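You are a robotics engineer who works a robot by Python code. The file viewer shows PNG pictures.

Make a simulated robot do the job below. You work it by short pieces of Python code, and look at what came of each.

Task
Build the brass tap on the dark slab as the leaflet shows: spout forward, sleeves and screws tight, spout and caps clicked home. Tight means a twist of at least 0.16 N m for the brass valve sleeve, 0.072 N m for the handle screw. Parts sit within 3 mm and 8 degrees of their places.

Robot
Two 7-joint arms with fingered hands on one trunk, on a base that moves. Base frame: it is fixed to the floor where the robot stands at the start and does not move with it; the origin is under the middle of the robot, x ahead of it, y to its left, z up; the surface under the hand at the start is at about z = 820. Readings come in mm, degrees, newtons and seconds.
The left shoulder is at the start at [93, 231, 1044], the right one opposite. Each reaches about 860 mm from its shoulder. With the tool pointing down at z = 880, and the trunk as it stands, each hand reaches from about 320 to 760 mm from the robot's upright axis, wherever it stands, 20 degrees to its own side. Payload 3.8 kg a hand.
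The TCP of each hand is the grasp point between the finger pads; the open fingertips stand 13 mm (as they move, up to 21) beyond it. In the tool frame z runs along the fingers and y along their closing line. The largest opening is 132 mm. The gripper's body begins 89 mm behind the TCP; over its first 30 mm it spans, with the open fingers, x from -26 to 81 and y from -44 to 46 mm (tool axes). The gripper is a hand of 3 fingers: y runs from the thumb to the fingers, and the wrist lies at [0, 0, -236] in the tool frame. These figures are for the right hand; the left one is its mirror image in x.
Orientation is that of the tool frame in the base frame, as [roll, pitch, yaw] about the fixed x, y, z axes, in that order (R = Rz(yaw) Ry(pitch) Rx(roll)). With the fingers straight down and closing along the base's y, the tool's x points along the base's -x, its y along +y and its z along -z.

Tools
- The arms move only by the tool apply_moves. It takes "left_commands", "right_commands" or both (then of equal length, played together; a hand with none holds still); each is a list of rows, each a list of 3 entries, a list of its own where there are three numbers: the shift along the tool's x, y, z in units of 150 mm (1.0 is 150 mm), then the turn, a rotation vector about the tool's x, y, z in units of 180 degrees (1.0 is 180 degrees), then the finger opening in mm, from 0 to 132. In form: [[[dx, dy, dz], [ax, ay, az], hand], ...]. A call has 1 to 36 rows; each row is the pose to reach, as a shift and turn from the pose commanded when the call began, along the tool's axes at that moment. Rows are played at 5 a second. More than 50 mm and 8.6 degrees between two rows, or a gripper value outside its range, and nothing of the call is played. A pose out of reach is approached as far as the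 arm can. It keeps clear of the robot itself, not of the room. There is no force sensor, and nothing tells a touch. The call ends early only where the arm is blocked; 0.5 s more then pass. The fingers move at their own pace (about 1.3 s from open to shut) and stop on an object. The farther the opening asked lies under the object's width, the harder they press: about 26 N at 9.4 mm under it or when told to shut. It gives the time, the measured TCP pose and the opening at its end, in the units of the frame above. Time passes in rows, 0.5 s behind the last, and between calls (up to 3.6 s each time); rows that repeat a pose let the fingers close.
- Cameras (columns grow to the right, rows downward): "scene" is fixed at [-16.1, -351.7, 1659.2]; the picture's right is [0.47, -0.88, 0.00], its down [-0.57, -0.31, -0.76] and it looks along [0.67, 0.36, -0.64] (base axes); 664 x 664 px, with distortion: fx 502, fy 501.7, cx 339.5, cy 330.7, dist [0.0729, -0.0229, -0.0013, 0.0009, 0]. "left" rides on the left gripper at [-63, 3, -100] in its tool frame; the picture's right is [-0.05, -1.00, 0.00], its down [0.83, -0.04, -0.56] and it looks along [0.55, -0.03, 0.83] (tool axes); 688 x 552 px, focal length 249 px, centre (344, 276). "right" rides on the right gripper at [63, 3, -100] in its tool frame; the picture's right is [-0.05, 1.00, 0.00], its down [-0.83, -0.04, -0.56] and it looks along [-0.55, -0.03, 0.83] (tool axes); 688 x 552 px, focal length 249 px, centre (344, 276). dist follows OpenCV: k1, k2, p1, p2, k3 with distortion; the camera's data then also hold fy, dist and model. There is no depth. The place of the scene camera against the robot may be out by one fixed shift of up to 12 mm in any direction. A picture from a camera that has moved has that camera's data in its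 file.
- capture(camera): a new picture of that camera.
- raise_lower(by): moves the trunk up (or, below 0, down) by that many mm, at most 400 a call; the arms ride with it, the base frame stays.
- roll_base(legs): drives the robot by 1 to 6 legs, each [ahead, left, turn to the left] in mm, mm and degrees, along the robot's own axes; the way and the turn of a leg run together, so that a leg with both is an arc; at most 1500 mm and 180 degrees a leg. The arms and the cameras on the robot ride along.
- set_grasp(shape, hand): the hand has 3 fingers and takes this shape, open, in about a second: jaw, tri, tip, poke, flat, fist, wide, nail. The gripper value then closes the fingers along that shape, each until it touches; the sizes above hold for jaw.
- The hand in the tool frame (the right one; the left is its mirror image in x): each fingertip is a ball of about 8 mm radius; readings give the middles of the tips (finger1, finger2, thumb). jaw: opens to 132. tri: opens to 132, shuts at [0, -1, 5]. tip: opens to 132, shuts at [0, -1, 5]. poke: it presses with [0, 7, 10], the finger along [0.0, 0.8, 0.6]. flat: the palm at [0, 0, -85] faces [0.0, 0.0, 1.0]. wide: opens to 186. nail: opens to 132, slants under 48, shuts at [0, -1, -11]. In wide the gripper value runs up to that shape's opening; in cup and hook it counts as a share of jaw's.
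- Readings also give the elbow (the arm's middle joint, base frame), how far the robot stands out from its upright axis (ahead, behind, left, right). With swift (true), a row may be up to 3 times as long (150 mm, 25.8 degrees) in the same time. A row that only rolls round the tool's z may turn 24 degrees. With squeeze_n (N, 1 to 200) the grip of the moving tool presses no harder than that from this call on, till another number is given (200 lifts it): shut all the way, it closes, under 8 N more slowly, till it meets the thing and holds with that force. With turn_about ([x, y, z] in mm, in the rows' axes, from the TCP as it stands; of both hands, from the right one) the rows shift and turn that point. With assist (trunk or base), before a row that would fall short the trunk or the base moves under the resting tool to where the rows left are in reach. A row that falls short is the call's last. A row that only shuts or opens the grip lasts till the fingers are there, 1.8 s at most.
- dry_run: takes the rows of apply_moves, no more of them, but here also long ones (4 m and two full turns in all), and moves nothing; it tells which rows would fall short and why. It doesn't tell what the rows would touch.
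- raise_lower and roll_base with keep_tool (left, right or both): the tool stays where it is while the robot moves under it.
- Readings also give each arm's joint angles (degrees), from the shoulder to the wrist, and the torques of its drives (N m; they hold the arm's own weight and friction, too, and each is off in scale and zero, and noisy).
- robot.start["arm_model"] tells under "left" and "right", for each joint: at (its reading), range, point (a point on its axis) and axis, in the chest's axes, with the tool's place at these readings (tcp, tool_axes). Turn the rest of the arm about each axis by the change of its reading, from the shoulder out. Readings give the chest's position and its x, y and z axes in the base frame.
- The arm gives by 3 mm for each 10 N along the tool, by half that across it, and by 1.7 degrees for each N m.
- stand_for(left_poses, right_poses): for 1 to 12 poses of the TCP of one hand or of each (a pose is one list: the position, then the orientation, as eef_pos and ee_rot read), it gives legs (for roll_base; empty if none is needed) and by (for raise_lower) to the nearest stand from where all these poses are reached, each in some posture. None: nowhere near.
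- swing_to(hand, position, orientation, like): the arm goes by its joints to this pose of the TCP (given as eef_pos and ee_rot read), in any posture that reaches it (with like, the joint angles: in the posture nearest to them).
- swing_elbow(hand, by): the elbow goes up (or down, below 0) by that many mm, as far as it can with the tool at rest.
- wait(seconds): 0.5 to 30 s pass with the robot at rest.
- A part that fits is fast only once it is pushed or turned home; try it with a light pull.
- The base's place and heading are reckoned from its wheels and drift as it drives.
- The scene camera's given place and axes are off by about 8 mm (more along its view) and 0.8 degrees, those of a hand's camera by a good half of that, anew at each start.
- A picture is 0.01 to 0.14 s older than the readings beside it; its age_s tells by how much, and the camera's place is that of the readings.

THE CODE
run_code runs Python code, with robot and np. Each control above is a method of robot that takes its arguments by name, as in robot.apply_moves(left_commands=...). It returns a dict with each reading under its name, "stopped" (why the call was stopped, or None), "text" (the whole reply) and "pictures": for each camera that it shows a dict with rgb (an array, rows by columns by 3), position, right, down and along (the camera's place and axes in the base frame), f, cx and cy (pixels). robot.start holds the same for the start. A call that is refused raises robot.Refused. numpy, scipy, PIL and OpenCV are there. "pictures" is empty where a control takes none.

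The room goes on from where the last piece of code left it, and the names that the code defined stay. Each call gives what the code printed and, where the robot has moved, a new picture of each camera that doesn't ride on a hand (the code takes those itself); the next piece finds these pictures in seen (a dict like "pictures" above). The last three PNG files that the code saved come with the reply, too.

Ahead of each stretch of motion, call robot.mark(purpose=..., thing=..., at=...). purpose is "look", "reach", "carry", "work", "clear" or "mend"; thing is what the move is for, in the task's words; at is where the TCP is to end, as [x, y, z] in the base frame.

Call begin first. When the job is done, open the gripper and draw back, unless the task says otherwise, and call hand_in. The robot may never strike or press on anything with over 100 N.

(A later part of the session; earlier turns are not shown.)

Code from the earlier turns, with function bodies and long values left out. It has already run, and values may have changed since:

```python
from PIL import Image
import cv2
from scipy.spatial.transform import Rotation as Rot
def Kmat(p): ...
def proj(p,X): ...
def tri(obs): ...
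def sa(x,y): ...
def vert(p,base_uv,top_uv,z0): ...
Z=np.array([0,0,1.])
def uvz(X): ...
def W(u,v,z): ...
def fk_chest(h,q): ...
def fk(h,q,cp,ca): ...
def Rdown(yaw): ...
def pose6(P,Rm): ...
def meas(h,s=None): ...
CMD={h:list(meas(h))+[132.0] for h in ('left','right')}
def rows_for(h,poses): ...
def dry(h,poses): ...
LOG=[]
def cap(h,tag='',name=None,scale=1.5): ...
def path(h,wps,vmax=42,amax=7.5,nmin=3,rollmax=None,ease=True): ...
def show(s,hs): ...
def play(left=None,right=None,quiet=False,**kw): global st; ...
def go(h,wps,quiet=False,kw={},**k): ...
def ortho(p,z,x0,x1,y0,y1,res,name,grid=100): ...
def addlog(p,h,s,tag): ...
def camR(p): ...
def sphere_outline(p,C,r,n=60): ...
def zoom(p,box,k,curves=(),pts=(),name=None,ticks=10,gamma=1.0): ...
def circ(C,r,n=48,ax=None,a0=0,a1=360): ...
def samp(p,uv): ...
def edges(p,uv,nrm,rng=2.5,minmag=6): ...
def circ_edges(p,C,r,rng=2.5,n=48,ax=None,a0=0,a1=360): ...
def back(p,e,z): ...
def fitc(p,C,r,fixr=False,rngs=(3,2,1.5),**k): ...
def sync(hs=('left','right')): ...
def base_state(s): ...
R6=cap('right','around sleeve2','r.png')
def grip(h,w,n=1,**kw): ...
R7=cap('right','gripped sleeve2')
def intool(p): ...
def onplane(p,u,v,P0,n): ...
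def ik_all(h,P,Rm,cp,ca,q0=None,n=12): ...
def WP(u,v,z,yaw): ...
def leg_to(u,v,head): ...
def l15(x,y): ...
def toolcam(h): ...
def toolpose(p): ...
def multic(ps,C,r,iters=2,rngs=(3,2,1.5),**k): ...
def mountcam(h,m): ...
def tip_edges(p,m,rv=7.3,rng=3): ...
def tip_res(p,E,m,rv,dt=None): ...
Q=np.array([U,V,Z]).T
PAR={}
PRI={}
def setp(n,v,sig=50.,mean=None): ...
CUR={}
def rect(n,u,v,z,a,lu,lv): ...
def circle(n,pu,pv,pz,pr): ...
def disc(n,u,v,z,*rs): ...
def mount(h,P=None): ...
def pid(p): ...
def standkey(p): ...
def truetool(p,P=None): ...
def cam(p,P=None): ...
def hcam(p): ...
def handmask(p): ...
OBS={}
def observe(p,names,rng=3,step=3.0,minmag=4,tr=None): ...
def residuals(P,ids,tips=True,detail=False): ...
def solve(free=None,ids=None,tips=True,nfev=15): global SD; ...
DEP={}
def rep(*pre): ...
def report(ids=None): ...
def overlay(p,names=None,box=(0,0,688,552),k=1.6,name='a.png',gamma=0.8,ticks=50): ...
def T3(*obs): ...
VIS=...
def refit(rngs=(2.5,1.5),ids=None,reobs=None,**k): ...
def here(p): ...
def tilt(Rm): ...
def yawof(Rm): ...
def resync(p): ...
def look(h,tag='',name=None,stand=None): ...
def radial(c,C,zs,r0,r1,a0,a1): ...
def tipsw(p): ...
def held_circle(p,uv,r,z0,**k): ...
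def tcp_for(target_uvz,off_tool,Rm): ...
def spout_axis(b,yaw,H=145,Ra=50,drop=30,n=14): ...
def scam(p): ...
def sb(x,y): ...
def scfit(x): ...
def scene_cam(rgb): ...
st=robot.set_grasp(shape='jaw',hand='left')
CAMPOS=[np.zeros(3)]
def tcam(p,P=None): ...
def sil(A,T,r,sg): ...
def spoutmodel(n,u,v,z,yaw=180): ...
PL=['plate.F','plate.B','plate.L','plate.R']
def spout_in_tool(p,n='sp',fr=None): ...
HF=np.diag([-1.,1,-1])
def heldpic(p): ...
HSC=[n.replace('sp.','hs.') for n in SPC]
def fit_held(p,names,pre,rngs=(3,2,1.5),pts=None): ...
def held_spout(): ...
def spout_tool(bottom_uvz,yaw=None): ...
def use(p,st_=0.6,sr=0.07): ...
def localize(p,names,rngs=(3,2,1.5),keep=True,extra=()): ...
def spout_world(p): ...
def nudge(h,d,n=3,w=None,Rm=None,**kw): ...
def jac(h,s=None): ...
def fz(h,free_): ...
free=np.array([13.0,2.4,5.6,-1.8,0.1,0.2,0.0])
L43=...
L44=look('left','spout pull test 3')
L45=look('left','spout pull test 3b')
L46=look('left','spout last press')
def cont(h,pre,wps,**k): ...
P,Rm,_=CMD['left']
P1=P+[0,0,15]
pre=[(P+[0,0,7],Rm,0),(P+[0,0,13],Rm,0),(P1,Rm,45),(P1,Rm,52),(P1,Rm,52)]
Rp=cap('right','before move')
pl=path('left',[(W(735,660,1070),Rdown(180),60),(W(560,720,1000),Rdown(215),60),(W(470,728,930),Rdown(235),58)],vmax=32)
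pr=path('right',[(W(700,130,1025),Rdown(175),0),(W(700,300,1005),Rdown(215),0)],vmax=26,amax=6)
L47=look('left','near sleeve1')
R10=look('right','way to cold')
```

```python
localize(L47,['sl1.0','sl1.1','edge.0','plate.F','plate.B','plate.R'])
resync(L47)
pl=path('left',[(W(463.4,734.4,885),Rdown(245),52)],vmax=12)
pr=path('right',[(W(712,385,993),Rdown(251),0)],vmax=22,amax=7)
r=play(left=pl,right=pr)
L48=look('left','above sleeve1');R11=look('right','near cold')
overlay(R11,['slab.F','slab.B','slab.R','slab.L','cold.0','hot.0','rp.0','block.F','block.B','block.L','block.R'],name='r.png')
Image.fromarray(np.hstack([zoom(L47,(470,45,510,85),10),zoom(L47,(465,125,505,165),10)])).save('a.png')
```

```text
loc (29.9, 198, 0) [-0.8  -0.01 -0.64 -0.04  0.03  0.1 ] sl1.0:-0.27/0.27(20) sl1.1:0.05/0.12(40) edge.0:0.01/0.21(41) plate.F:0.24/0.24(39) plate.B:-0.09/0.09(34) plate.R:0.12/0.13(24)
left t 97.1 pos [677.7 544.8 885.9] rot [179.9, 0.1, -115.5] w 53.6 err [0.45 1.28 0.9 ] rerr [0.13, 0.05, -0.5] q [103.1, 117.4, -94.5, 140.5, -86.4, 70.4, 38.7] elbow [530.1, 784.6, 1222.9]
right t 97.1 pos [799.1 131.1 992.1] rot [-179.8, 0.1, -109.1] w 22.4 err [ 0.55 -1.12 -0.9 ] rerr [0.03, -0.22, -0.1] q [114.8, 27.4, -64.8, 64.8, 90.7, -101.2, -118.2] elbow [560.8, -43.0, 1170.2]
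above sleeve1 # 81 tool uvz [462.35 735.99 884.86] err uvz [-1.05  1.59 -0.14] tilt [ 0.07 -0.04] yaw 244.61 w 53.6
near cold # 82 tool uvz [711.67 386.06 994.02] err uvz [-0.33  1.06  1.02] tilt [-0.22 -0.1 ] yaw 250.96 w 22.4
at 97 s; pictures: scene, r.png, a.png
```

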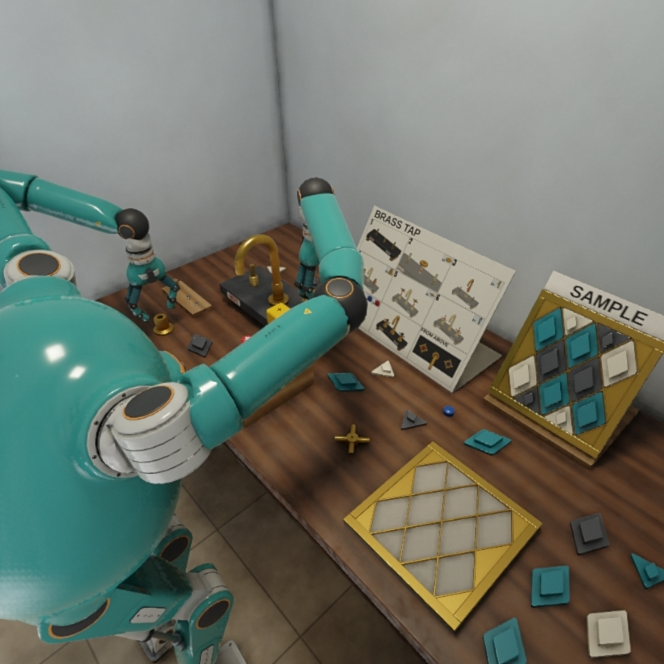

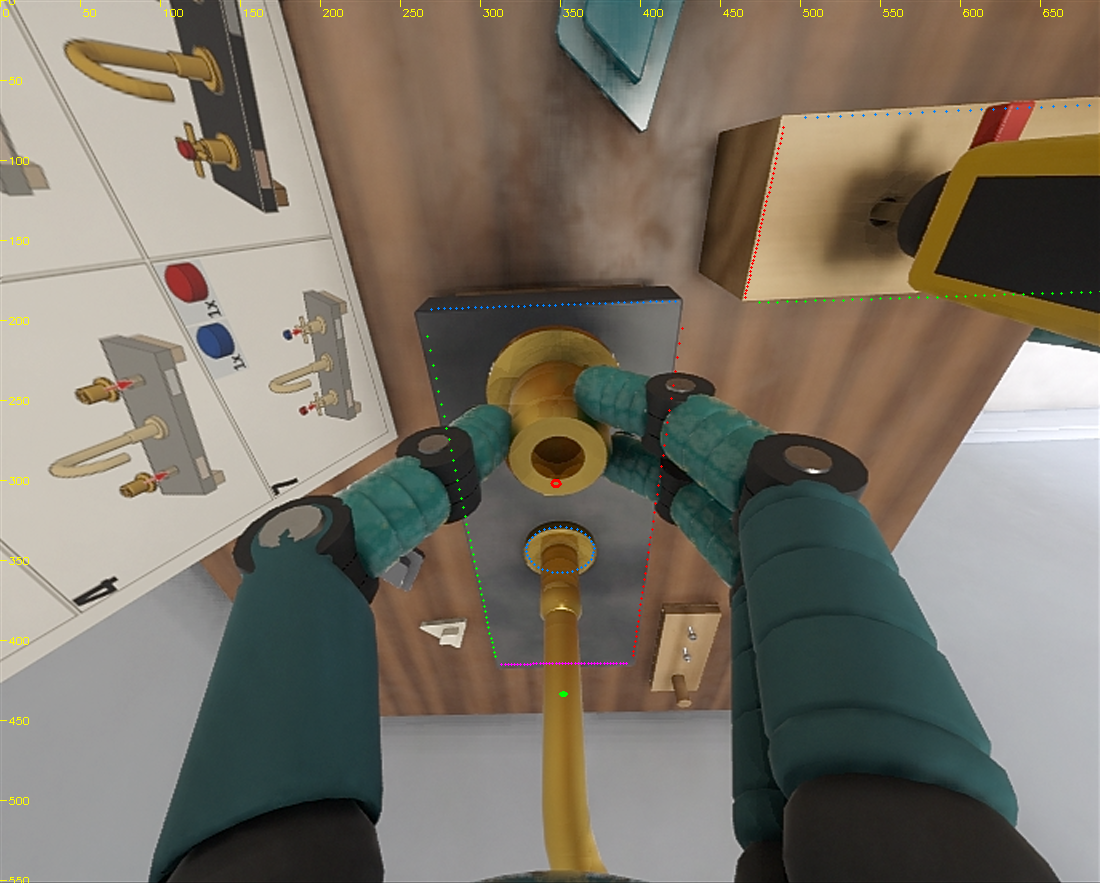

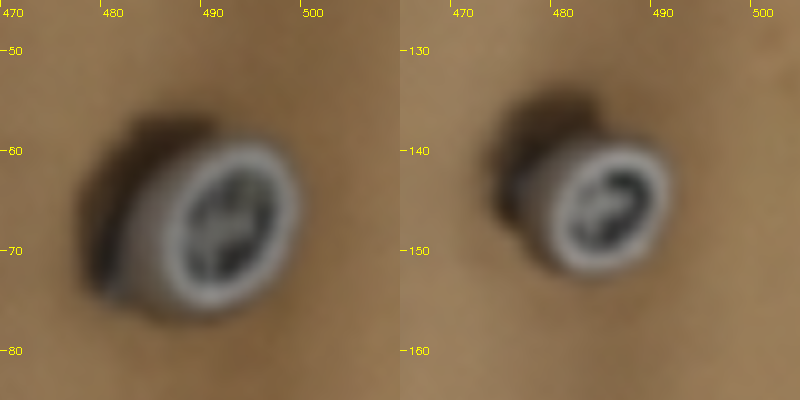

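```python
def addmask_circle(p,C,r):
    m=handmask(p);pts=proj(hcam(p),circ(C,r,24)).astype(np.int32);cv2.fillConvexPoly(m,cv2.convexHull(pts),1)
def mask_sleeve(p):
    m=handmask(p);c=hcam(p);pts=np.vstack([proj(c,circ([-2.5,0,33],29,24)),proj(c,circ([-3,0,-6],19,24))]).astype(np.int32);cv2.fillConvexPoly(m,cv2.convexHull(pts),1)
for p in (R10,R11): mask_sleeve(p);use(p)
R11['mask'][:,565:]=1;R10['mask'][60:250,530:]=1;R10['mask'][300:420,400:600]=1
VIS[pid(R10)]=['slab.F','slab.B','slab.R','block.B','block.L','block.R']
VIS[pid(R11)]=['slab.F','slab.B','slab.R','slab.L','rp.0','block.B','block.L','block.R']+PL
notmoving=lambda n:not n.startswith(('sp','hs','S','hv','hh'))
refit((3,2,1.5),reobs=[pid(R10),pid(R11)],free=notmoving)
rep('m_left','m_right','slab_','hot_','cold_','rp_','block_',f'n{pid(R10)}_',f'n{pid(R11)}_');report([pid(R10),pid(R11)])
def axisframe(P,n):
    Rm=Rot.from_rotvec(np.radians([-P[n+'_tv'],P[n+'_tu'],0])).as_matrix()@Rot.from_euler('z',P.get(n+'_a',0.),degrees=True).as_matrix()
    return np.array([P[n+'_u'],P[n+'_v'],P[n+'_z']]),Rm
def sleevemodel(n,u,v,z):
    for k,x in zip(('u','v','z','tu','tv'),(u,v,z,0,0)): setp(n+'_'+k,x,20)
    def cc(P,t,r,dz,arc=None):
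        b,Rm=axisframe(P,n)
        if arc: d=Rm.T@(CAMPOS[0]-b);a=np.arctan2(d[1],d[0])+(t-0.5)*np.radians(arc)
        else: a=2*np.pi*t
        return b+np.c_[r*np.cos(a),r*np.sin(a),0*a+dz]@Rm.T
    CUR[n+'.h']=lambda P,t: cc(P,t,P['sg_rh'],0)
    CUR[n+'.t']=lambda P,t: cc(P,t,P['sg_rt'],0)
    CUR[n+'.f']=lambda P,t: cc(P,t,P['sg_rf'],-P['sg_d'],200)
    DEP[n]=('sg',)
for k,x in dict(rh=7.65,rt=14.0,rf=25.0,d=36.7).items(): setp('sg_'+k,x,0.3)
sleevemodel('hv',3.5,0.5,6)
HV=['hv.h','hv.t','hv.f']
for p in (R6,R7):
    q=heldpic(p);PAR.update(hv_u=2.5,hv_v=0,hv_z=6,hv_tu=0,hv_tv=0);PRI['hv_tu']=(0,0.1);PRI['hv_tv']=(0,0.1);PRI['sg_d']=(36.7,3)
    fit_held(p,HV,('hv_','sg_d'),(4,2,1.5)) if False else None
    i=pid(q)
    for rng in (4,2,1.5): observe(q,HV,rng);o=solve(free=lambda n:n.startswith(('hv_','sg_d','sg_rh')),ids=[i],tips=False)
    rep('hv_','sg_');[OBS.pop(k) for k in [k for k in OBS if k[0]==i]]
PRI['hv_tu']=(0,10);PRI['hv_tv']=(0,10)
R11.pop('mask');q=fit_held(R11,HV,'hv_',(4,2,1.5));mask_sleeve(R11);R11['mask'][:,565:]=1
overlay(q,HV,(280,185,420,325),6,'a.png',ticks=20)
```

```text
(708.8, 3924, 2) 16.4 s
m_left {'0': '-3.83±0.21', '1': '1.41±0.16', '2': '-6.28±0.40', '3': '0.14±0.04', '4': '0.06±0.04', '5': '-0.12±0.05'}
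m_right {'0': '-1.11±0.28', '1': '-1.59±0.27', '2': '2.72±0.47', '3': '-0.10±0.10', '4': '0.46±0.08', '5': '-0.23±0.08'}
slab_ {'u': '714.14±0.21', 'v': '557.73±0.21', 'z': '879.45±0.43', 'a': '-0.32±0.06', 'lu': '138.40±0.15', 'lv': '358.08±0.31'}
hot_ {'u': '714.71±0.24', 'v': '668.10±0.22', 'z': '938.92±0.45', 'r0': '2.16±0.03'}
cold_ {'u': '713.88±0.23', 'v': '446.87±0.25', 'z': '941.01±0.44', 'r0': '2.02±0.03'}
rp_ {'u': '714.00±0.22', 'v': '557.38±0.20', 'z': '887.90±0.45', 'r0': '25.47±0.05'}
block_ {'u': '523.04±0.29', 'v': '343.34±0.32', 'z': '889.42±0.44', 'a': '-0.31±0.08', 'lu': '190.85±0.22', 'lv': '71.00±0.14'}
n80_ {'0': '0.30±0.37', '1': '2.09±0.37', '2': '-0.26±0.41', '3': '0.05±0.07', '4': '0.03±0.07', '5': '-0.07±0.06'}
n82_ {'0': '-0.24±0.31', '1': '-0.24±0.32', '2': '-0.24±0.36', '3': '-0.00±0.07', '4': '0.00±0.07', '5': '0.01±0.06'}
80:slab.B 0.02/0.11(19); 80:block.B -0.03/0.07(25); 80:block.R 0.13/0.25(19); 82:slab.F 0.14/0.17(39); 82:slab.B 0.59/0.59(33); 82:slab.R 0.06/0.38(42); 82:slab.L 0.01/0.13(19); 82:rp.0 0.56/0.56(26); 82:block.B -0.07/0.08(36); 82:block.L 0.09/0.16(24); 82:block.R -0.12/0.14(13); 82:plate.F -0.08/0.09(10); 82:plate.B -0.03/0.15(16); 82:plate.L 0.15/0.26(15); 82:plate.R -0.13/0.14(12)
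hv_ {'u': '3.39±0.16', 'v': '0.24±0.05', 'z': '4.47±0.24', 'tu': '0.02±0.10', 'tv': '-0.08±0.08'}
sg_ {'rh': '7.68±0.06', 'rt': '14.00±0.00', 'rf': '25.00±0.00', 'd': '37.34±0.41'}
hv_ {'u': '3.65±0.19', 'v': '-0.62±0.05', 'z': '3.69±0.28', 'tu': '0.01±0.10', 'tv': '-0.01±0.09'}
sg_ {'rh': '7.66±0.06', 'rt': '14.00±0.00', 'rf': '25.00±0.00', 'd': '37.50±0.48'}
(9.2, 108, 0) h:0.07(31) t:-0.05(43) f:0.02(34)
hv_ {'u': '5.28±0.17', 'v': '0.45±0.06', 'z': '4.59±0.24', 'tu': '0.96±0.21', 'tv': '0.47±0.19'}
at 97 s; pictures: a.png
```

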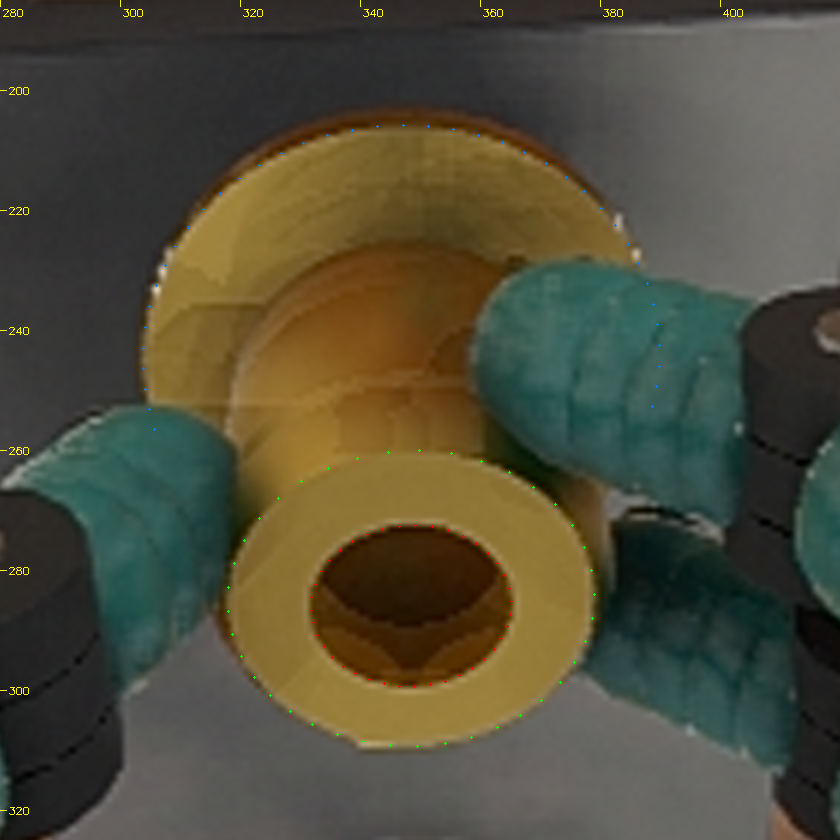

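```python
for k in [k for k in OBS if k[0]==pid(R10)]: del OBS[k]
del VIS[pid(R10)]
refit((1.5,),reobs=[pid(R11)],free=notmoving);rep('m_right','cold_',f'n{pid(R11)}_')
q=fit_held(R11,HV,'hv_',(2,1.5))
COLD=np.array([713.5,447.4,941.]);HOT=np.array([714.7,667.9,940.])
def held_axis(n='hv'):
    b,Rm=axisframe(PAR,n);return HF@b,HF@Rm[:,2]     # top centre, up axis in the tool frame
def upright_tool(top_uvz,yaw,held):
    b,ax=held;R0_=Rdown(yaw);a=R0_@ax;rv_=np.cross(a,Z);Rt=Rot.from_rotvec(rv_).as_matrix()@R0_
    return Q@np.array(top_uvz,float)-Rt@b,Rt
def held_world(p,n='hv',L=40):
    T,Rm=truetool(p);b,ax=held_axis(n);a=Q.T@Rm@ax;t=Q.T@(T+Rm@b);return t,t-L*a,np.degrees(a[:2])
resync(R11)
w=upright_tool([COLD[0],COLD[1],988],298,held_axis())
print(dry('right',[(w[0],w[1],0)]))
r=go('right',[(w[0]+W(0,-12,6),w[1],0),(w[0],w[1],0)],vmax=16,amax=7.5)
R12=look('right','sleeve over cold')
q=fit_held(R12,HV,'hv_',(2,1.5));mask_sleeve(R12)
overlay(R12,['slab.F','slab.B','slab.R','slab.L','cold.0','hot.0','rp.0','block.F','block.B','block.L','block.R'],name='r.png')
print(held_world(R12))
```

```text
(675.4, 3865, 2) 2.4 s
m_right {'0': '-0.83±0.30', '1': '-1.46±0.28', '2': '2.52±0.48', '3': '0.01±0.10', '4': '0.45±0.08', '5': '-0.28±0.08'}
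cold_ {'u': '713.79±0.25', 'v': '447.20±0.26', 'z': '941.24±0.45', 'r0': '2.02±0.03'}
n82_ {'0': '-0.24±0.34', '1': '0.62±0.36', '2': '-0.48±0.39', '3': '0.01±0.07', '4': '0.04±0.07', '5': '-0.05±0.07'}
(0.0, 0, 0) 
hv_ {'u': '3.50±20.00', 'v': '0.50±20.00', 'z': '6.00±20.00', 'tu': '0.00±10.00', 'tv': '0.00±10.00'}
every row is in reach
right fingertips at the last pose, as now bent (base frame): [[815.0, 169.0, 976.0], [799.0, 187.0, 975.0], [840.0, 195.0, 976.0]]
right t 99.1 pos [822.  184.9 979.2] rot [179.7, 0.2, -62.0] w 22.4 err [-0.37 -2.98 -2.8 ] rerr [0.04, 0.36, 0.0] q [117.5, 15.9, -65.7, 50.1, 88.9, -99.7, -168.5] elbow [576.1, 20.0, 1167.7]
sleeve over cold # 87 tool uvz [716.91 443.41 980.21] err uvz [ 0.51 -1.97 -1.79] tilt [ 0.25 -0.02] yaw 298.04 w 22.4
(6.4, 104, 1) h:0.09(31) t:-0.06(41) f:-0.01(32)
hv_ {'u': '5.00±0.16', 'v': '0.45±0.06', 'z': '4.88±0.24', 'tu': '1.46±0.21', 'tv': '0.37±0.20'}
(array([712.97, 446.48, 985.11]), array([713.72, 446.  , 945.12]), array([-1.07,  0.7 ]))
at 99 s; pictures: scene, r.png
```

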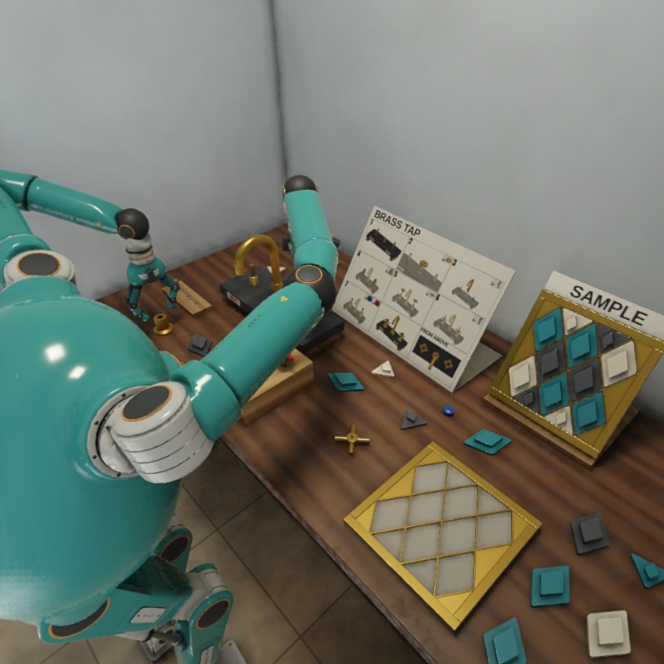

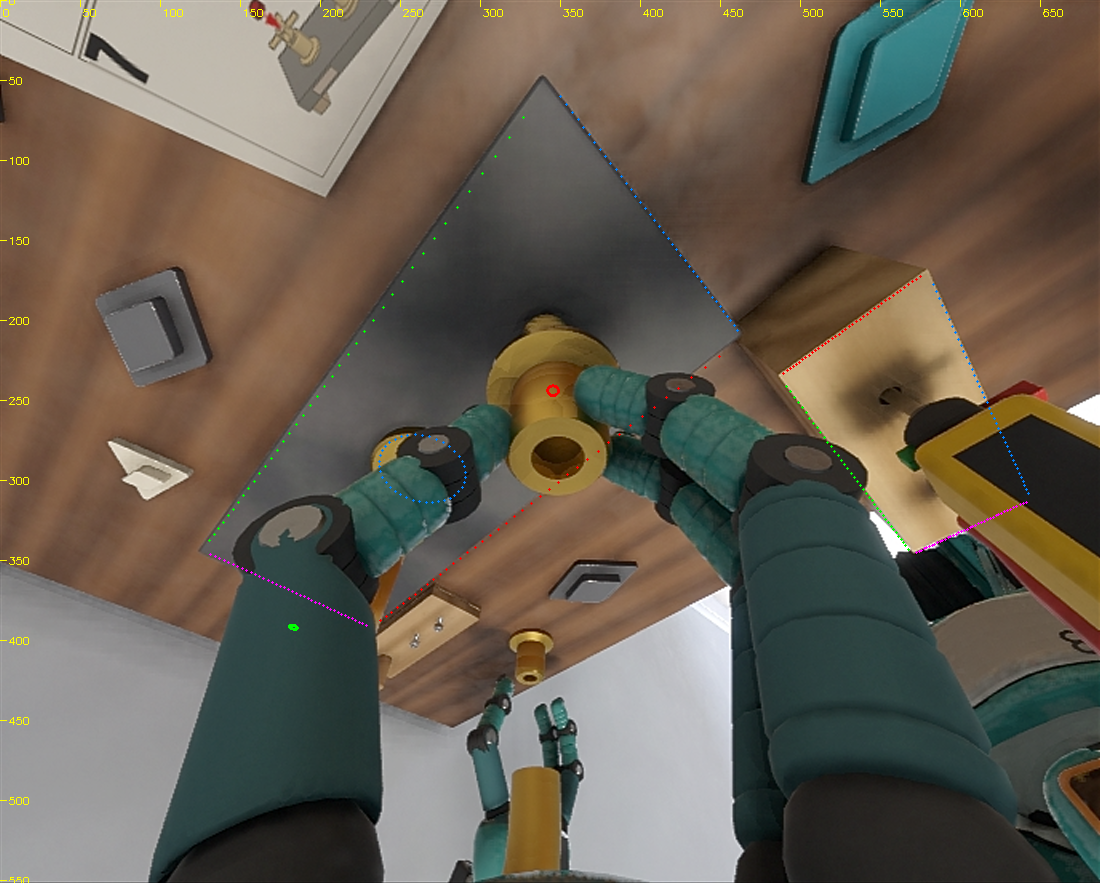

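```python
def heldpic(p):
    q={k:v for k,v in p.items() if k not in('id','T0','mask')};q['T0']=(np.zeros(3),Q@HF);q['stand']='held';LOG.append(q);pid(q);return q
SL=['slab.F','slab.B','slab.R','slab.L'];BL=['block.F','block.B','block.L','block.R']
Image.fromarray(np.hstack([overlay(R12,SL,(305,35,375,105),8,None),overlay(R11,SL,(250,170,320,240),8,None)])).save('a.png')
Image.fromarray(np.hstack([overlay(R12,SL+BL,(425,170,495,240),8,None),overlay(R11,SL,(375,160,445,230),8,None)])).save('b.png')
```

```text
at 99 s; pictures: a.png, b.png
```

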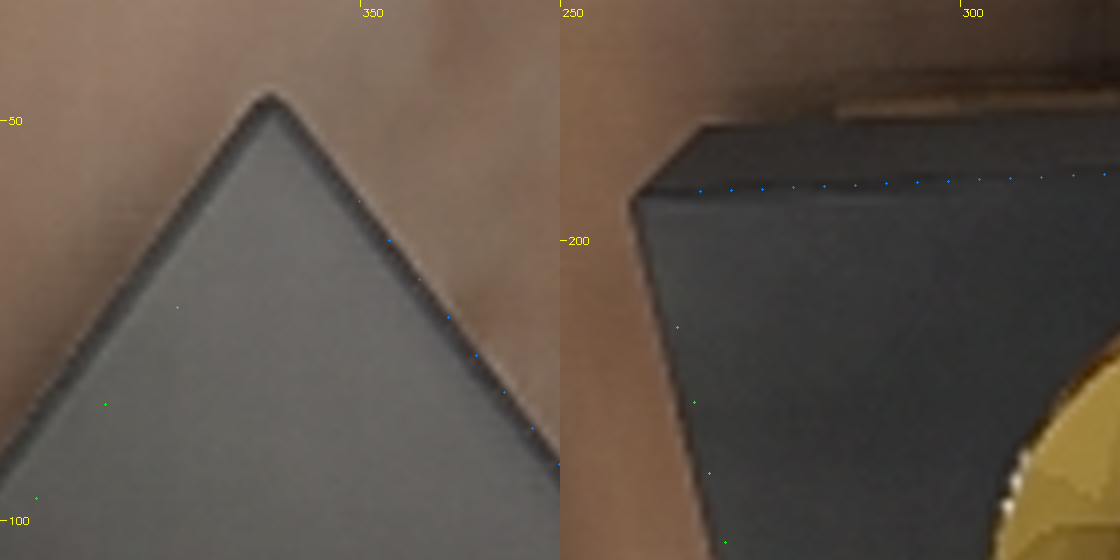

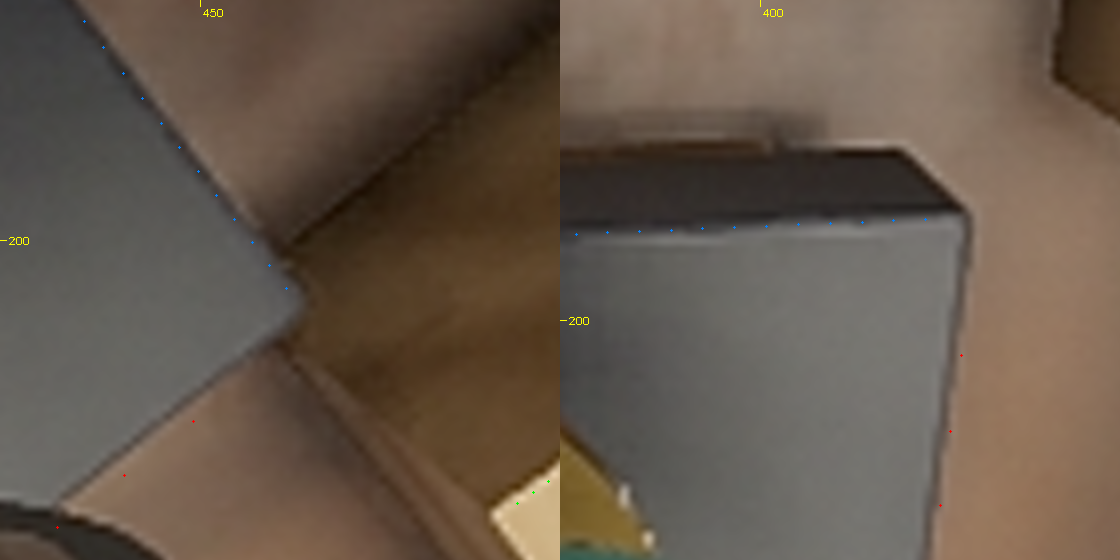

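```python
def slab_edge(P,t,e):
    c,s=np.cos(np.radians(P['slab_a'])),np.sin(np.radians(P['slab_a']));eu,ev=np.array([c,s,0]),np.array([-s,c,0]);C=np.array([P['slab_u'],P['slab_v'],P['slab_z']])
    n,tg,hw,hl=dict(F=(-eu,ev,P['slab_lu']/2,P['slab_lv']/2),B=(eu,ev,P['slab_lu']/2,P['slab_lv']/2),R=(-ev,eu,P['slab_lv']/2,P['slab_lu']/2),L=(ev,eu,P['slab_lv']/2,P['slab_lu']/2))[e]
    d=CAMPOS[0]-(C+n*hw);b=1.1
    E=C+n*hw-Z*b if 0<-(d@n)<d[2] else (C+n*(hw-b) if d@n<0 else C+n*(hw-b/2)-Z*b/2)
    return E+np.outer((2*t-1)*0.92*hl,tg)
for e in 'FBRL': CUR['slab.'+e]=lambda P,t,e=e: slab_edge(P,t,e)
PAR['slab_lu']=139.6;PAR['slab_lv']=359.8
use(R12);R12['mask'][235:,560:]=1
for k,v in zip(range(3),W(-2.5,0,0)): PAR[f'n{pid(R12)}_{k}']=v
VIS[pid(R12)]=['slab.F','slab.B','slab.R','block.B','block.L','block.R']
for n in list(PRI):
    if n[0]=='n' and n[1].isdigit(): PRI[n]=(0,0.75 if int(n[-1])<3 else 0.07)
def use(p,st_=0.75,sr=0.07):
    i=pid(p)
    if f'n{i}_0' not in PAR:
        for k in range(6): setp(f'n{i}_{k}',0,st_ if k<3 else sr)
# the ring's rim looks different in each light: keep its radius loose per camera by dropping it from the right pictures
VIS[pid(R11)].remove('rp.0');OBS.pop((pid(R11),'rp.0'))
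refit((2.5,1.5),free=notmoving)
rep('m_left','m_right','slab_','hot_','cold_','rp_','block_',f'n{pid(R11)}_',f'n{pid(R12)}_');report([pid(R11),pid(R12)])
print(held_world(R12))
```

```text
(670.7, 4062, 4) 10.9 s
m_left {'0': '-3.93±0.23', '1': '1.36±0.17', '2': '-6.44±0.41', '3': '0.12±0.04', '4': '0.04±0.04', '5': '-0.16±0.06'}
m_right {'0': '-0.73±0.29', '1': '-1.18±0.23', '2': '2.88±0.47', '3': '0.09±0.08', '4': '0.32±0.08', '5': '-0.21±0.08'}
slab_ {'u': '714.39±0.24', 'v': '557.85±0.24', 'z': '880.16±0.47', 'a': '-0.28±0.06', 'lu': '139.21±0.17', 'lv': '358.38±0.38'}
hot_ {'u': '714.80±0.27', 'v': '668.21±0.25', 'z': '939.48±0.48', 'r0': '2.13±0.03'}
cold_ {'u': '714.12±0.27', 'v': '447.27±0.29', 'z': '941.20±0.47', 'r0': '2.03±0.03'}
rp_ {'u': '714.17±0.25', 'v': '557.78±0.24', 'z': '888.37±0.52', 'r0': '25.42±0.06'}
block_ {'u': '523.61±0.36', 'v': '344.10±0.38', 'z': '889.90±0.48', 'a': '-0.34±0.09', 'lu': '190.43±0.25', 'lv': '70.63±0.15'}
n82_ {'0': '-0.37±0.37', '1': '0.53±0.39', '2': '-0.84±0.40', '3': '0.00±0.07', '4': '0.09±0.06', '5': '0.00±0.05'}
n87_ {'0': '-1.31±0.34', '1': '0.01±0.36', '2': '-0.47±0.38', '3': '0.04±0.06', '4': '-0.02±0.07', '5': '-0.05±0.05'}
82:slab.F 0.13/0.18(37); 82:slab.B 0.39/0.57(44); 82:slab.R 0.03/0.40(43); 82:slab.L -0.16/0.20(19); 82:block.B -0.08/0.09(36); 82:block.L 0.24/0.24(23); 82:block.R -0.13/0.15(13); 82:plate.F -0.03/0.13(13); 82:plate.B -0.04/0.15(16); 82:plate.L 0.10/0.22(15); 82:plate.R -0.07/0.10(14); 87:slab.F 0.04/0.19(31); 87:slab.B 0.00/0.13(51); 87:slab.R -0.06/0.12(59); 87:block.B -0.04/0.06(35); 87:block.R 0.03/0.03(17)
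(array([711.73, 446.06, 984.65]), array([712.48, 445.61, 944.65]), array([-1.07,  0.65]))
at 99 s; pictures: none, as the robot has not moved
```

```python
COLD=np.array([714.0,447.4,941.]);HOT=np.array([714.8,668.1,940.])
resync(R12);freeR=np.array(st['right_joint torques'])
w=upright_tool([COLD[0],COLD[1],984],298,held_axis());w2=upright_tool([COLD[0],COLD[1],958],298,held_axis())
r=go('right',[(w[0],w[1],0),(w2[0],w2[1],0)],vmax=6)
R13=look('right','sleeve on stem')
q=fit_held(R13,HV,'hv_',(2,1.5));mask_sleeve(R13);R13['mask'][235:,560:]=1
localize(R13,['slab.F','slab.B','slab.R','block.B','block.R'])
print(held_world(R13),fz('right',freeR),freeR,st['right_joint torques'])
overlay(R13,SL+BL+['cold.0'],(200,100,500,330),3.5,name='r.png',ticks=20)
```

```text
right t 100.9 pos [825.6 187.6 954.1] rot [179.7, 1.3, -61.9] w 22.4 err [2.19 1.14 1.11] rerr [-0.1, -0.14, 0.1] q [115.2, 14.6, -65.9, 48.4, 87.8, -97.7, -169.6] elbow [577.9, 26.8, 1152.6]
sleeve on stem # 89 tool uvz [721.27 445.65 953.09] err uvz [3.42 1.27 0.1 ] tilt [ 1.05 -0.59] yaw 297.99 w 22.4
(7.5, 107, 0) h:0.08(31) t:-0.05(42) f:-0.04(34)
hv_ {'u': '5.06±0.16', 'v': '0.51±0.06', 'z': '4.76±0.23', 'tu': '1.33±0.21', 'tv': '0.47±0.20'}
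loc (36.5, 203, 0) [-1.85  1.46  0.17  0.1  -0.04 -0.03] slab.F:0.26/0.30(35) slab.B:0.01/0.10(54) slab.R:-0.04/0.14(59) block.B:-0.03/0.05(41) block.R:0.02/0.05(14)
(array([715.08, 449.45, 958.12]), array([715.25, 449.54, 918.12]), array([-0.24, -0.13])) 0.22834678869642308 [18.3   5.42  4.39  0.57 -0.07 -0.01  0.16] [18.75, 4.6, 4.32, 0.19, 0.0, -0.07, 0.1]
at 101 s; pictures: scene, r.png
```

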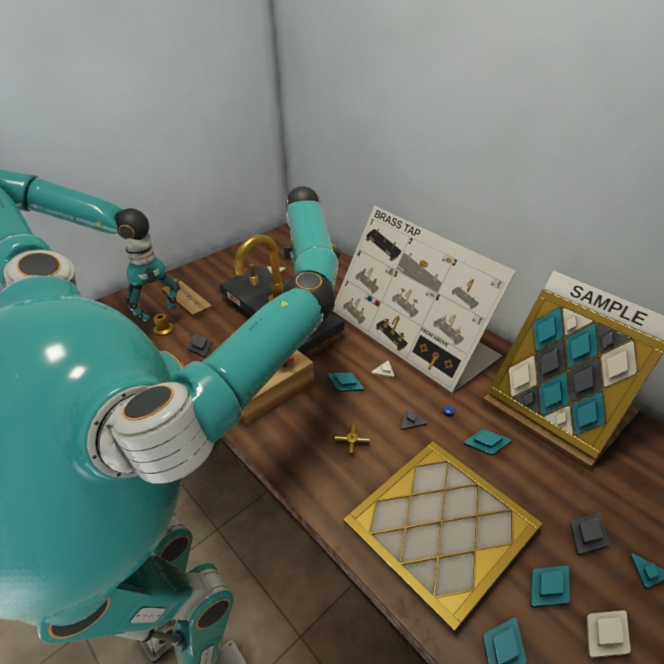

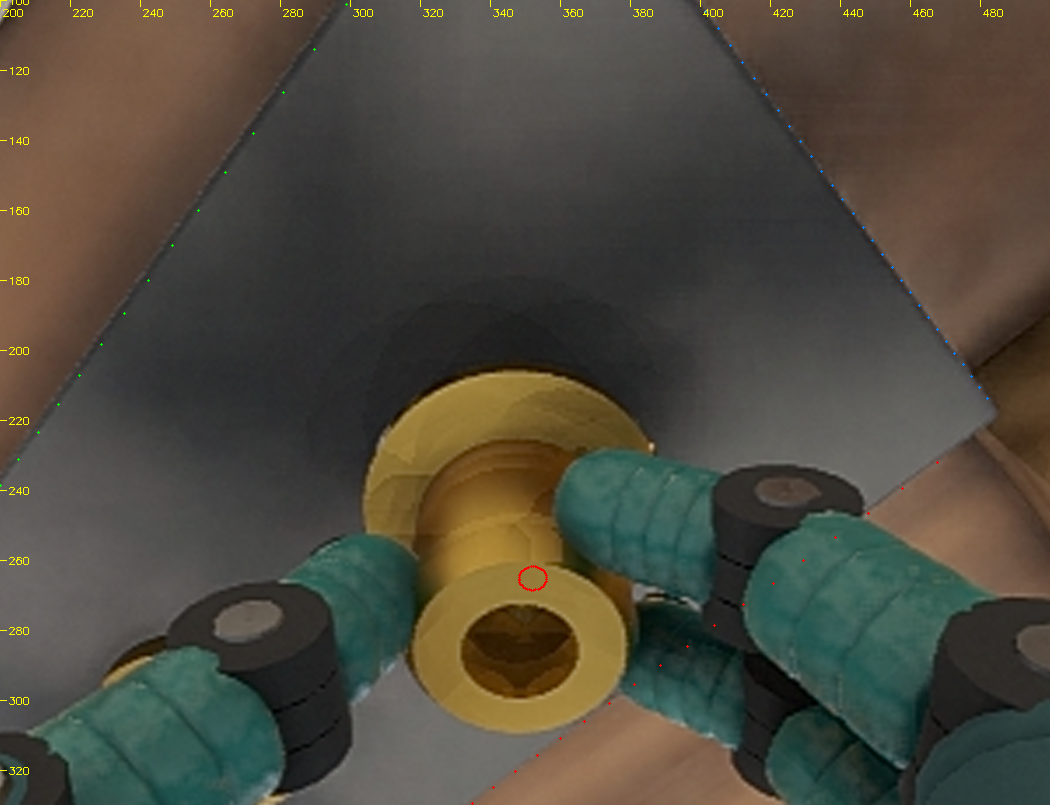

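```python
def chk_sleeve(h,tag,names,fr):
    p=look(h,tag);q=fit_held(p,HV,'hv_',(2.5,1.5));mask_sleeve(p)
    if h=='right' and abs(yawof(truetool(p)[1])-298)<10: p['mask'][235:,560:]=1
    localize(p,names,keep=False);print('sleeve',held_world(p),'Fz',round(fz(h,fr),1),st[h+'_joint torques']);return p
P,Rm,_=CMD['right']
r=play(right=[(P+W(-0.9,-1.6,-z),Rm,0) for z in (1,3,6,10,14,17,19)])
R14=chk_sleeve('right','sleeve lower',['slab.F','slab.B','slab.R','block.B','block.R'],freeR)
overlay(R14,SL+BL+['cold.0'],(270,180,430,330),6,name='r.png',ticks=20)
```

```text
right t 102.5 pos [822.8 185.7 935.4] rot [179.8, 1.3, -61.9] w 22.4 err [0.76 0.46 1.41] rerr [-0.06, -0.23, 0.1] q [114.0, 15.6, -68.0, 51.0, 88.6, -95.5, -168.5] elbow [576.3, 18.5, 1143.8]
sleeve lower # 91 tool uvz [717.84 444.3  934.58] err uvz [0.89 1.52 0.59] tilt [ 0.92 -0.71] yaw 297.96 w 22.4
(12.3, 102, 1) h:0.09(29) t:-0.05(39) f:-0.01(34)
hv_ {'u': '5.17±0.17', 'v': '0.32±0.06', 'z': '4.85±0.24', 'tu': '1.02±0.21', 'tv': '0.51±0.19'}
loc (25.7, 201, 0) [ 0.07 -0.16  0.48  0.07 -0.06  0.01] slab.F:0.10/0.12(34) slab.B:-0.07/0.22(54) slab.R:-0.04/0.17(60) block.B:-0.04/0.05(43) block.R:-0.00/0.06(10)
sleeve (array([714.03, 447.4 , 940.02]), array([714.17, 447.73, 900.02]), array([-0.2 , -0.48])) Fz -3.0 [16.64, 4.9, 3.89, 0.82, 0.23, -0.64, 0.12]
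at 103 s; pictures: scene, r.png
```

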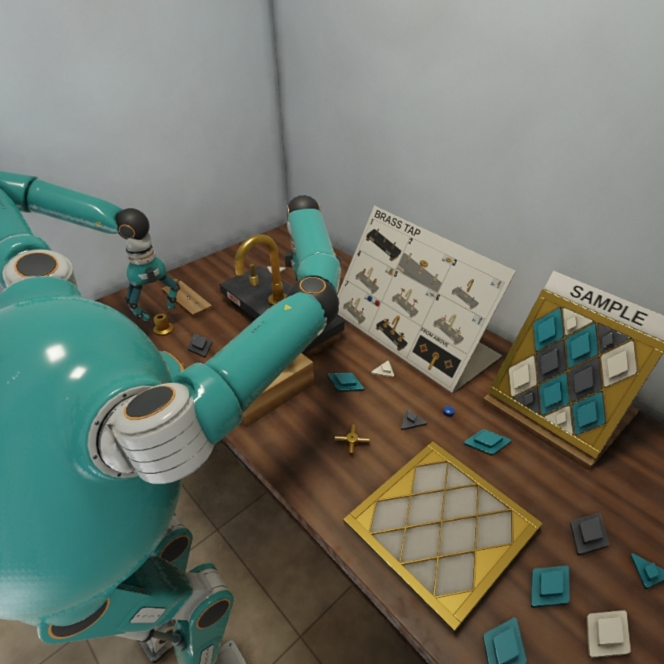

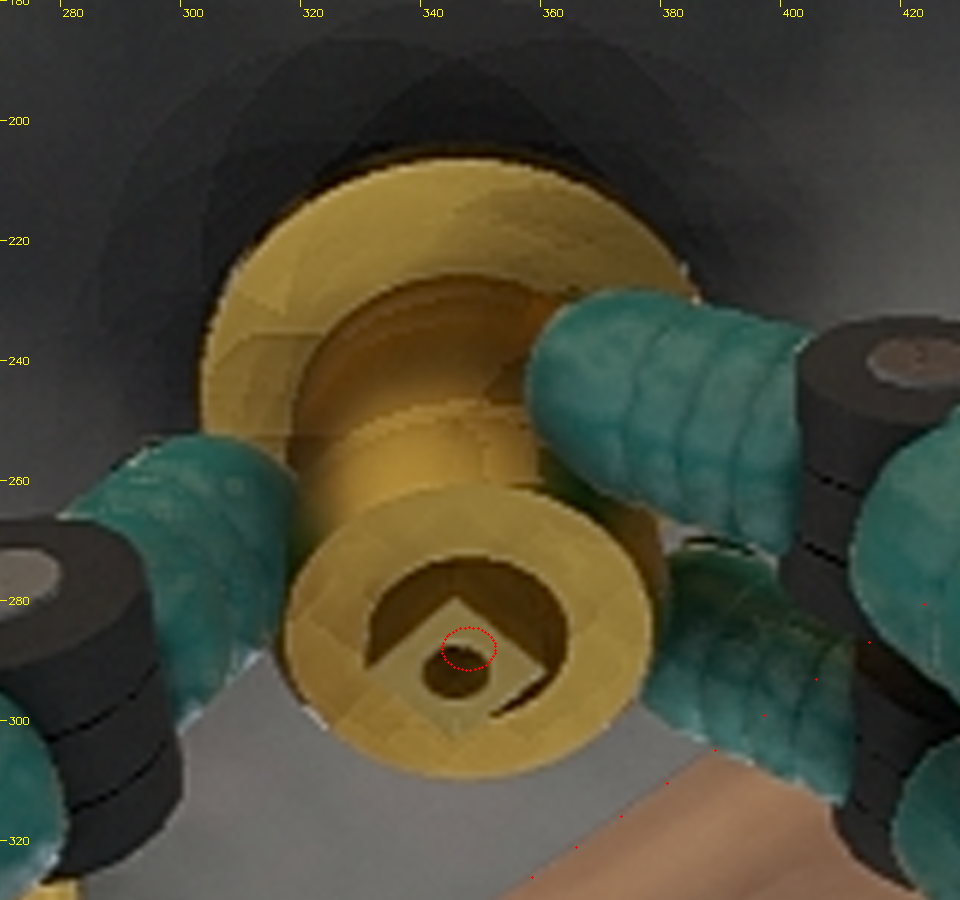

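```python
yv=CMD['right'][1][:,1]
r=nudge('right',Q.T@(-0.8*yv)+[0,0,-11],5)
SLN=['slab.F','slab.B','slab.R','block.B','block.R']
R15=chk_sleeve('right','sleeve at thread?',SLN,freeR)
overlay(R15,SL+BL+['cold.0'],(270,180,430,330),6,name='r.png',ticks=20)
```

```text
right t 103.9 pos [822.7 186.6 922.6] rot [179.8, 1.3, -61.9] w 22.4 err [-0.05  0.98 -0.38] rerr [-0.06, -0.23, 0.1] q [113.0, 15.2, -68.3, 50.6, 88.0, -94.6, -168.8] elbow [577.0, 16.6, 1135.4]
sleeve at thread? # 93 tool uvz [719.17 443.95 922.97] err uvz [ 1.68  0.59 -0.01] tilt [ 1.07 -0.67] yaw 297.94 w 22.4
(10.6, 89, 0) h:0.11(22) t:-0.07(33) f:-0.02(34)
hv_ {'u': '5.82±0.18', 'v': '0.26±0.06', 'z': '4.31±0.29', 'tu': '1.84±0.22', 'tv': '0.51±0.19'}
loc (35.2, 195, 0) [ 0.02  0.9   0.11  0.09 -0.07  0.03] slab.F:0.28/0.38(41) slab.B:-0.03/0.25(56) slab.R:-0.05/0.15(59) block.B:-0.04/0.06(34) block.R:0.00/0.05(5)
sleeve (array([714.55, 448.53, 927.53]), array([715.01, 448.46, 887.53]), array([-0.66,  0.1 ])) Fz -2.4 [16.81, 5.94, 3.87, 0.38, -0.18, -0.77, 0.06]
at 104 s; pictures: scene, r.png
```

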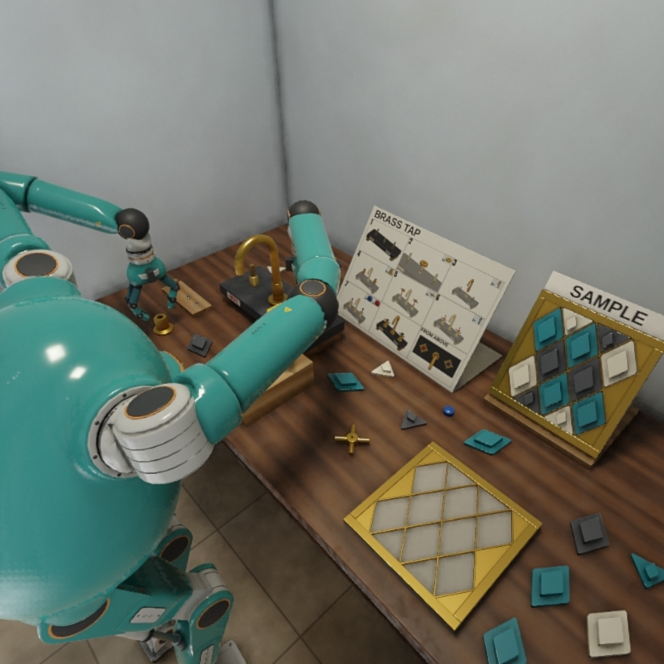

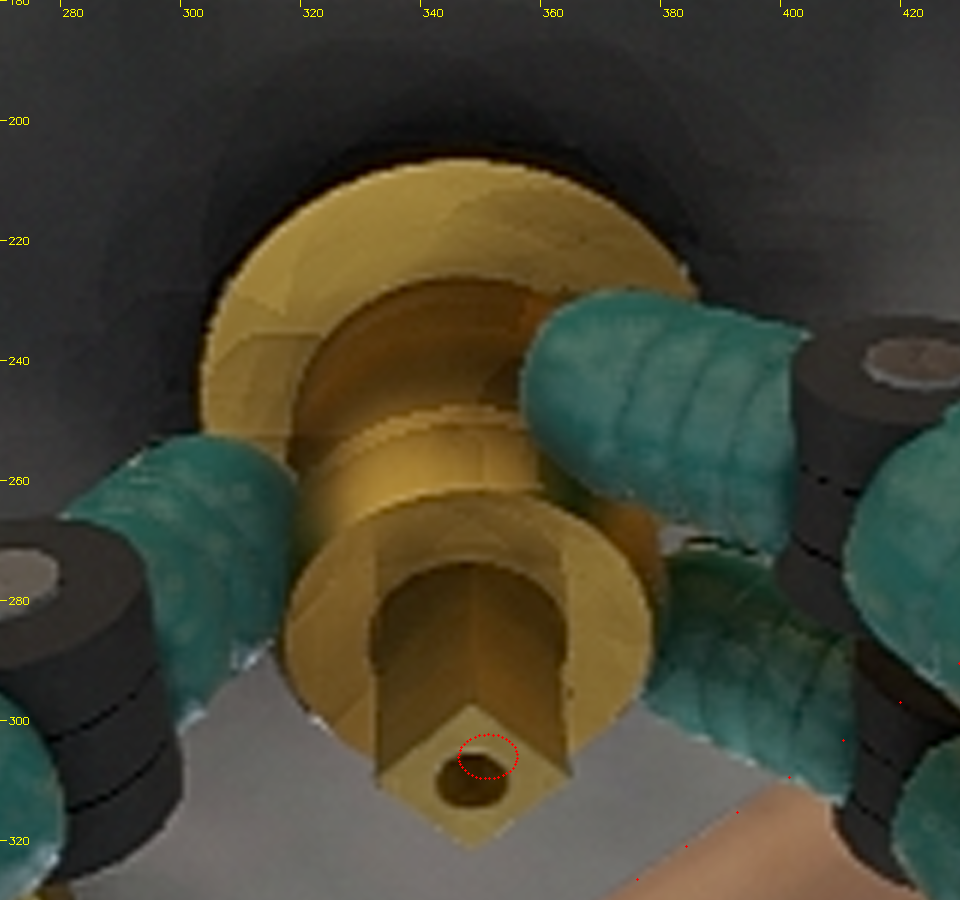

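```python
r=nudge('right',[0,0,-8],4)
R16=chk_sleeve('right','sleeve at thread',SLN,freeR)
overlay(R16,SL+BL+['cold.0'],(270,180,430,350),5,name='r.png',ticks=20)
```

```text
right t 104.8 pos [824.4 186.4 920.7] rot [179.9, 1.2, -61.9] w 22.6 err [1.65 0.78 5.72] rerr [-0.1, -0.36, 0.1] q [112.8, 15.0, -68.3, 50.4, 87.7, -94.4, -168.9] elbow [575.5, 20.2, 1136.1]
sleeve at thread # 95 tool uvz [719.94 444.88 921.86] err uvz [2.44 1.52 6.87] tilt [ 0.92 -0.81] yaw 297.95 w 22.6
(12.0, 88, 2) h:0.14(22) t:-0.08(31) f:-0.00(35)
hv_ {'u': '5.77±0.19', 'v': '0.50±0.06', 'z': '5.79±0.30', 'tu': '1.72±0.22', 'tv': '0.30±0.19'}
loc (32.0, 188, 1) [-0.8   0.35  0.01  0.08 -0.04  0.04] slab.F:0.20/0.24(40) slab.B:-0.02/0.30(56) slab.R:-0.02/0.19(59) block.B:-0.06/0.06(33)
sleeve (array([714.6 , 448.43, 927.78]), array([714.99, 448.39, 887.79]), array([-0.55,  0.06])) Fz -13.2 [11.58, 2.47, 1.46, 0.51, 0.01, -0.73, 0.14]
at 105 s; pictures: scene, r.png
```

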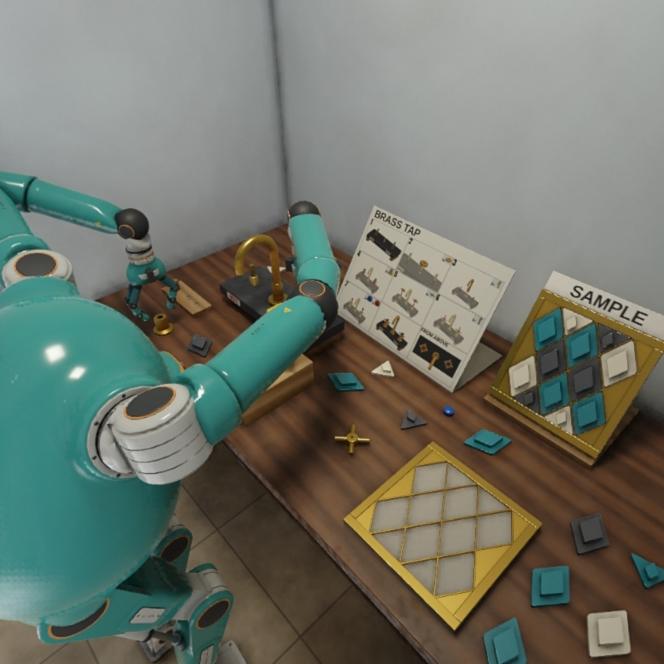

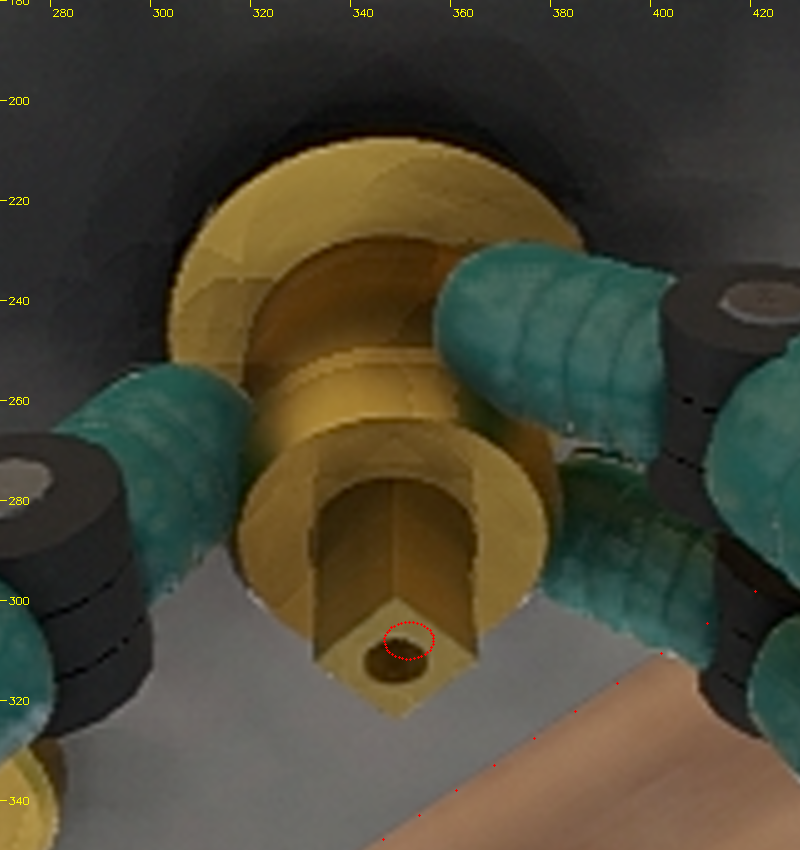

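```python
robot.mark(purpose='work',thing='brass valve sleeve (cold side)',at=[float(x) for x in W(714.5,448.2,921)])
T,Rm=truetool(R16);tp,bt,_=held_world(R16)
P0,R0c,_=CMD['right']
# commanded pose at which the arm was free (before the preload), shifted onto the sleeve's axis
Pc=W(714.5-1.0,448.2-0.7,920.5);Rc=Rdown(298)
print(Q.T@P0,Q.T@Pc)
r=play(right=[(P0+[0,0,5],R0c,0),(P0+[0,0,6],R0c,42),(P0+[0,0,6],R0c,42),((P0+Pc)/2+[0,0,3],Rc,42),(Pc,Rc,42),(Pc,Rc,42)])
R17=look('right','regrip open');PAR.update(hv_u=0,hv_v=0,hv_tu=0,hv_tv=0,hv_z=6)
q=fit_held(R17,['hv.t','hv.f'],'hv_',(5,3,1.5));mask_sleeve(R17);R17['mask'][235:,560:]=1
localize(R17,SLN,keep=False);print(held_world(R17),st['right_joint torques'])
overlay(q,HV,(270,180,430,350),5,name='r.png',ticks=20)
```

```text
[717.49 443.36 914.98] [713.5 447.5 920.5]
right t 106.1 pos [821.7 190.1 919.8] rot [-179.8, -0.1, -62.0] w 43.1 err [ 1.38 -0.73 -0.7 ] rerr [0.01, -0.22, 0.0] q [112.6, 15.4, -68.7, 53.3, 86.7, -94.2, -166.5] elbow [575.6, 18.2, 1133.8]
regrip open # 97 tool uvz [714.45 447.42 920.32] err uvz [ 0.95 -0.08 -0.18] tilt [-0.21 -0.1 ] yaw 297.97 w 43.1
(6.2, 98, 1) t:0.02(50) f:-0.02(48)
hv_ {'u': '0.74±0.17', 'v': '-0.95±0.07', 'z': '8.35±0.28', 'tu': '0.49±0.23', 'tv': '-0.05±0.17'}
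loc (27.8, 176, 1) [-0.06 -0.06 -0.93  0.06 -0.05  0.06] slab.F:0.10/0.12(34) slab.B:0.00/0.23(53) slab.R:-0.02/0.17(60) block.B:-0.06/0.06(29)
(array([714.49, 448.51, 927.74]), array([714.88, 448.37, 887.74]), array([-0.56,  0.2 ])) [17.92, 4.03, 4.57, 0.14, 0.02, -0.06, 0.13]
at 106 s; pictures: scene, r.png
```

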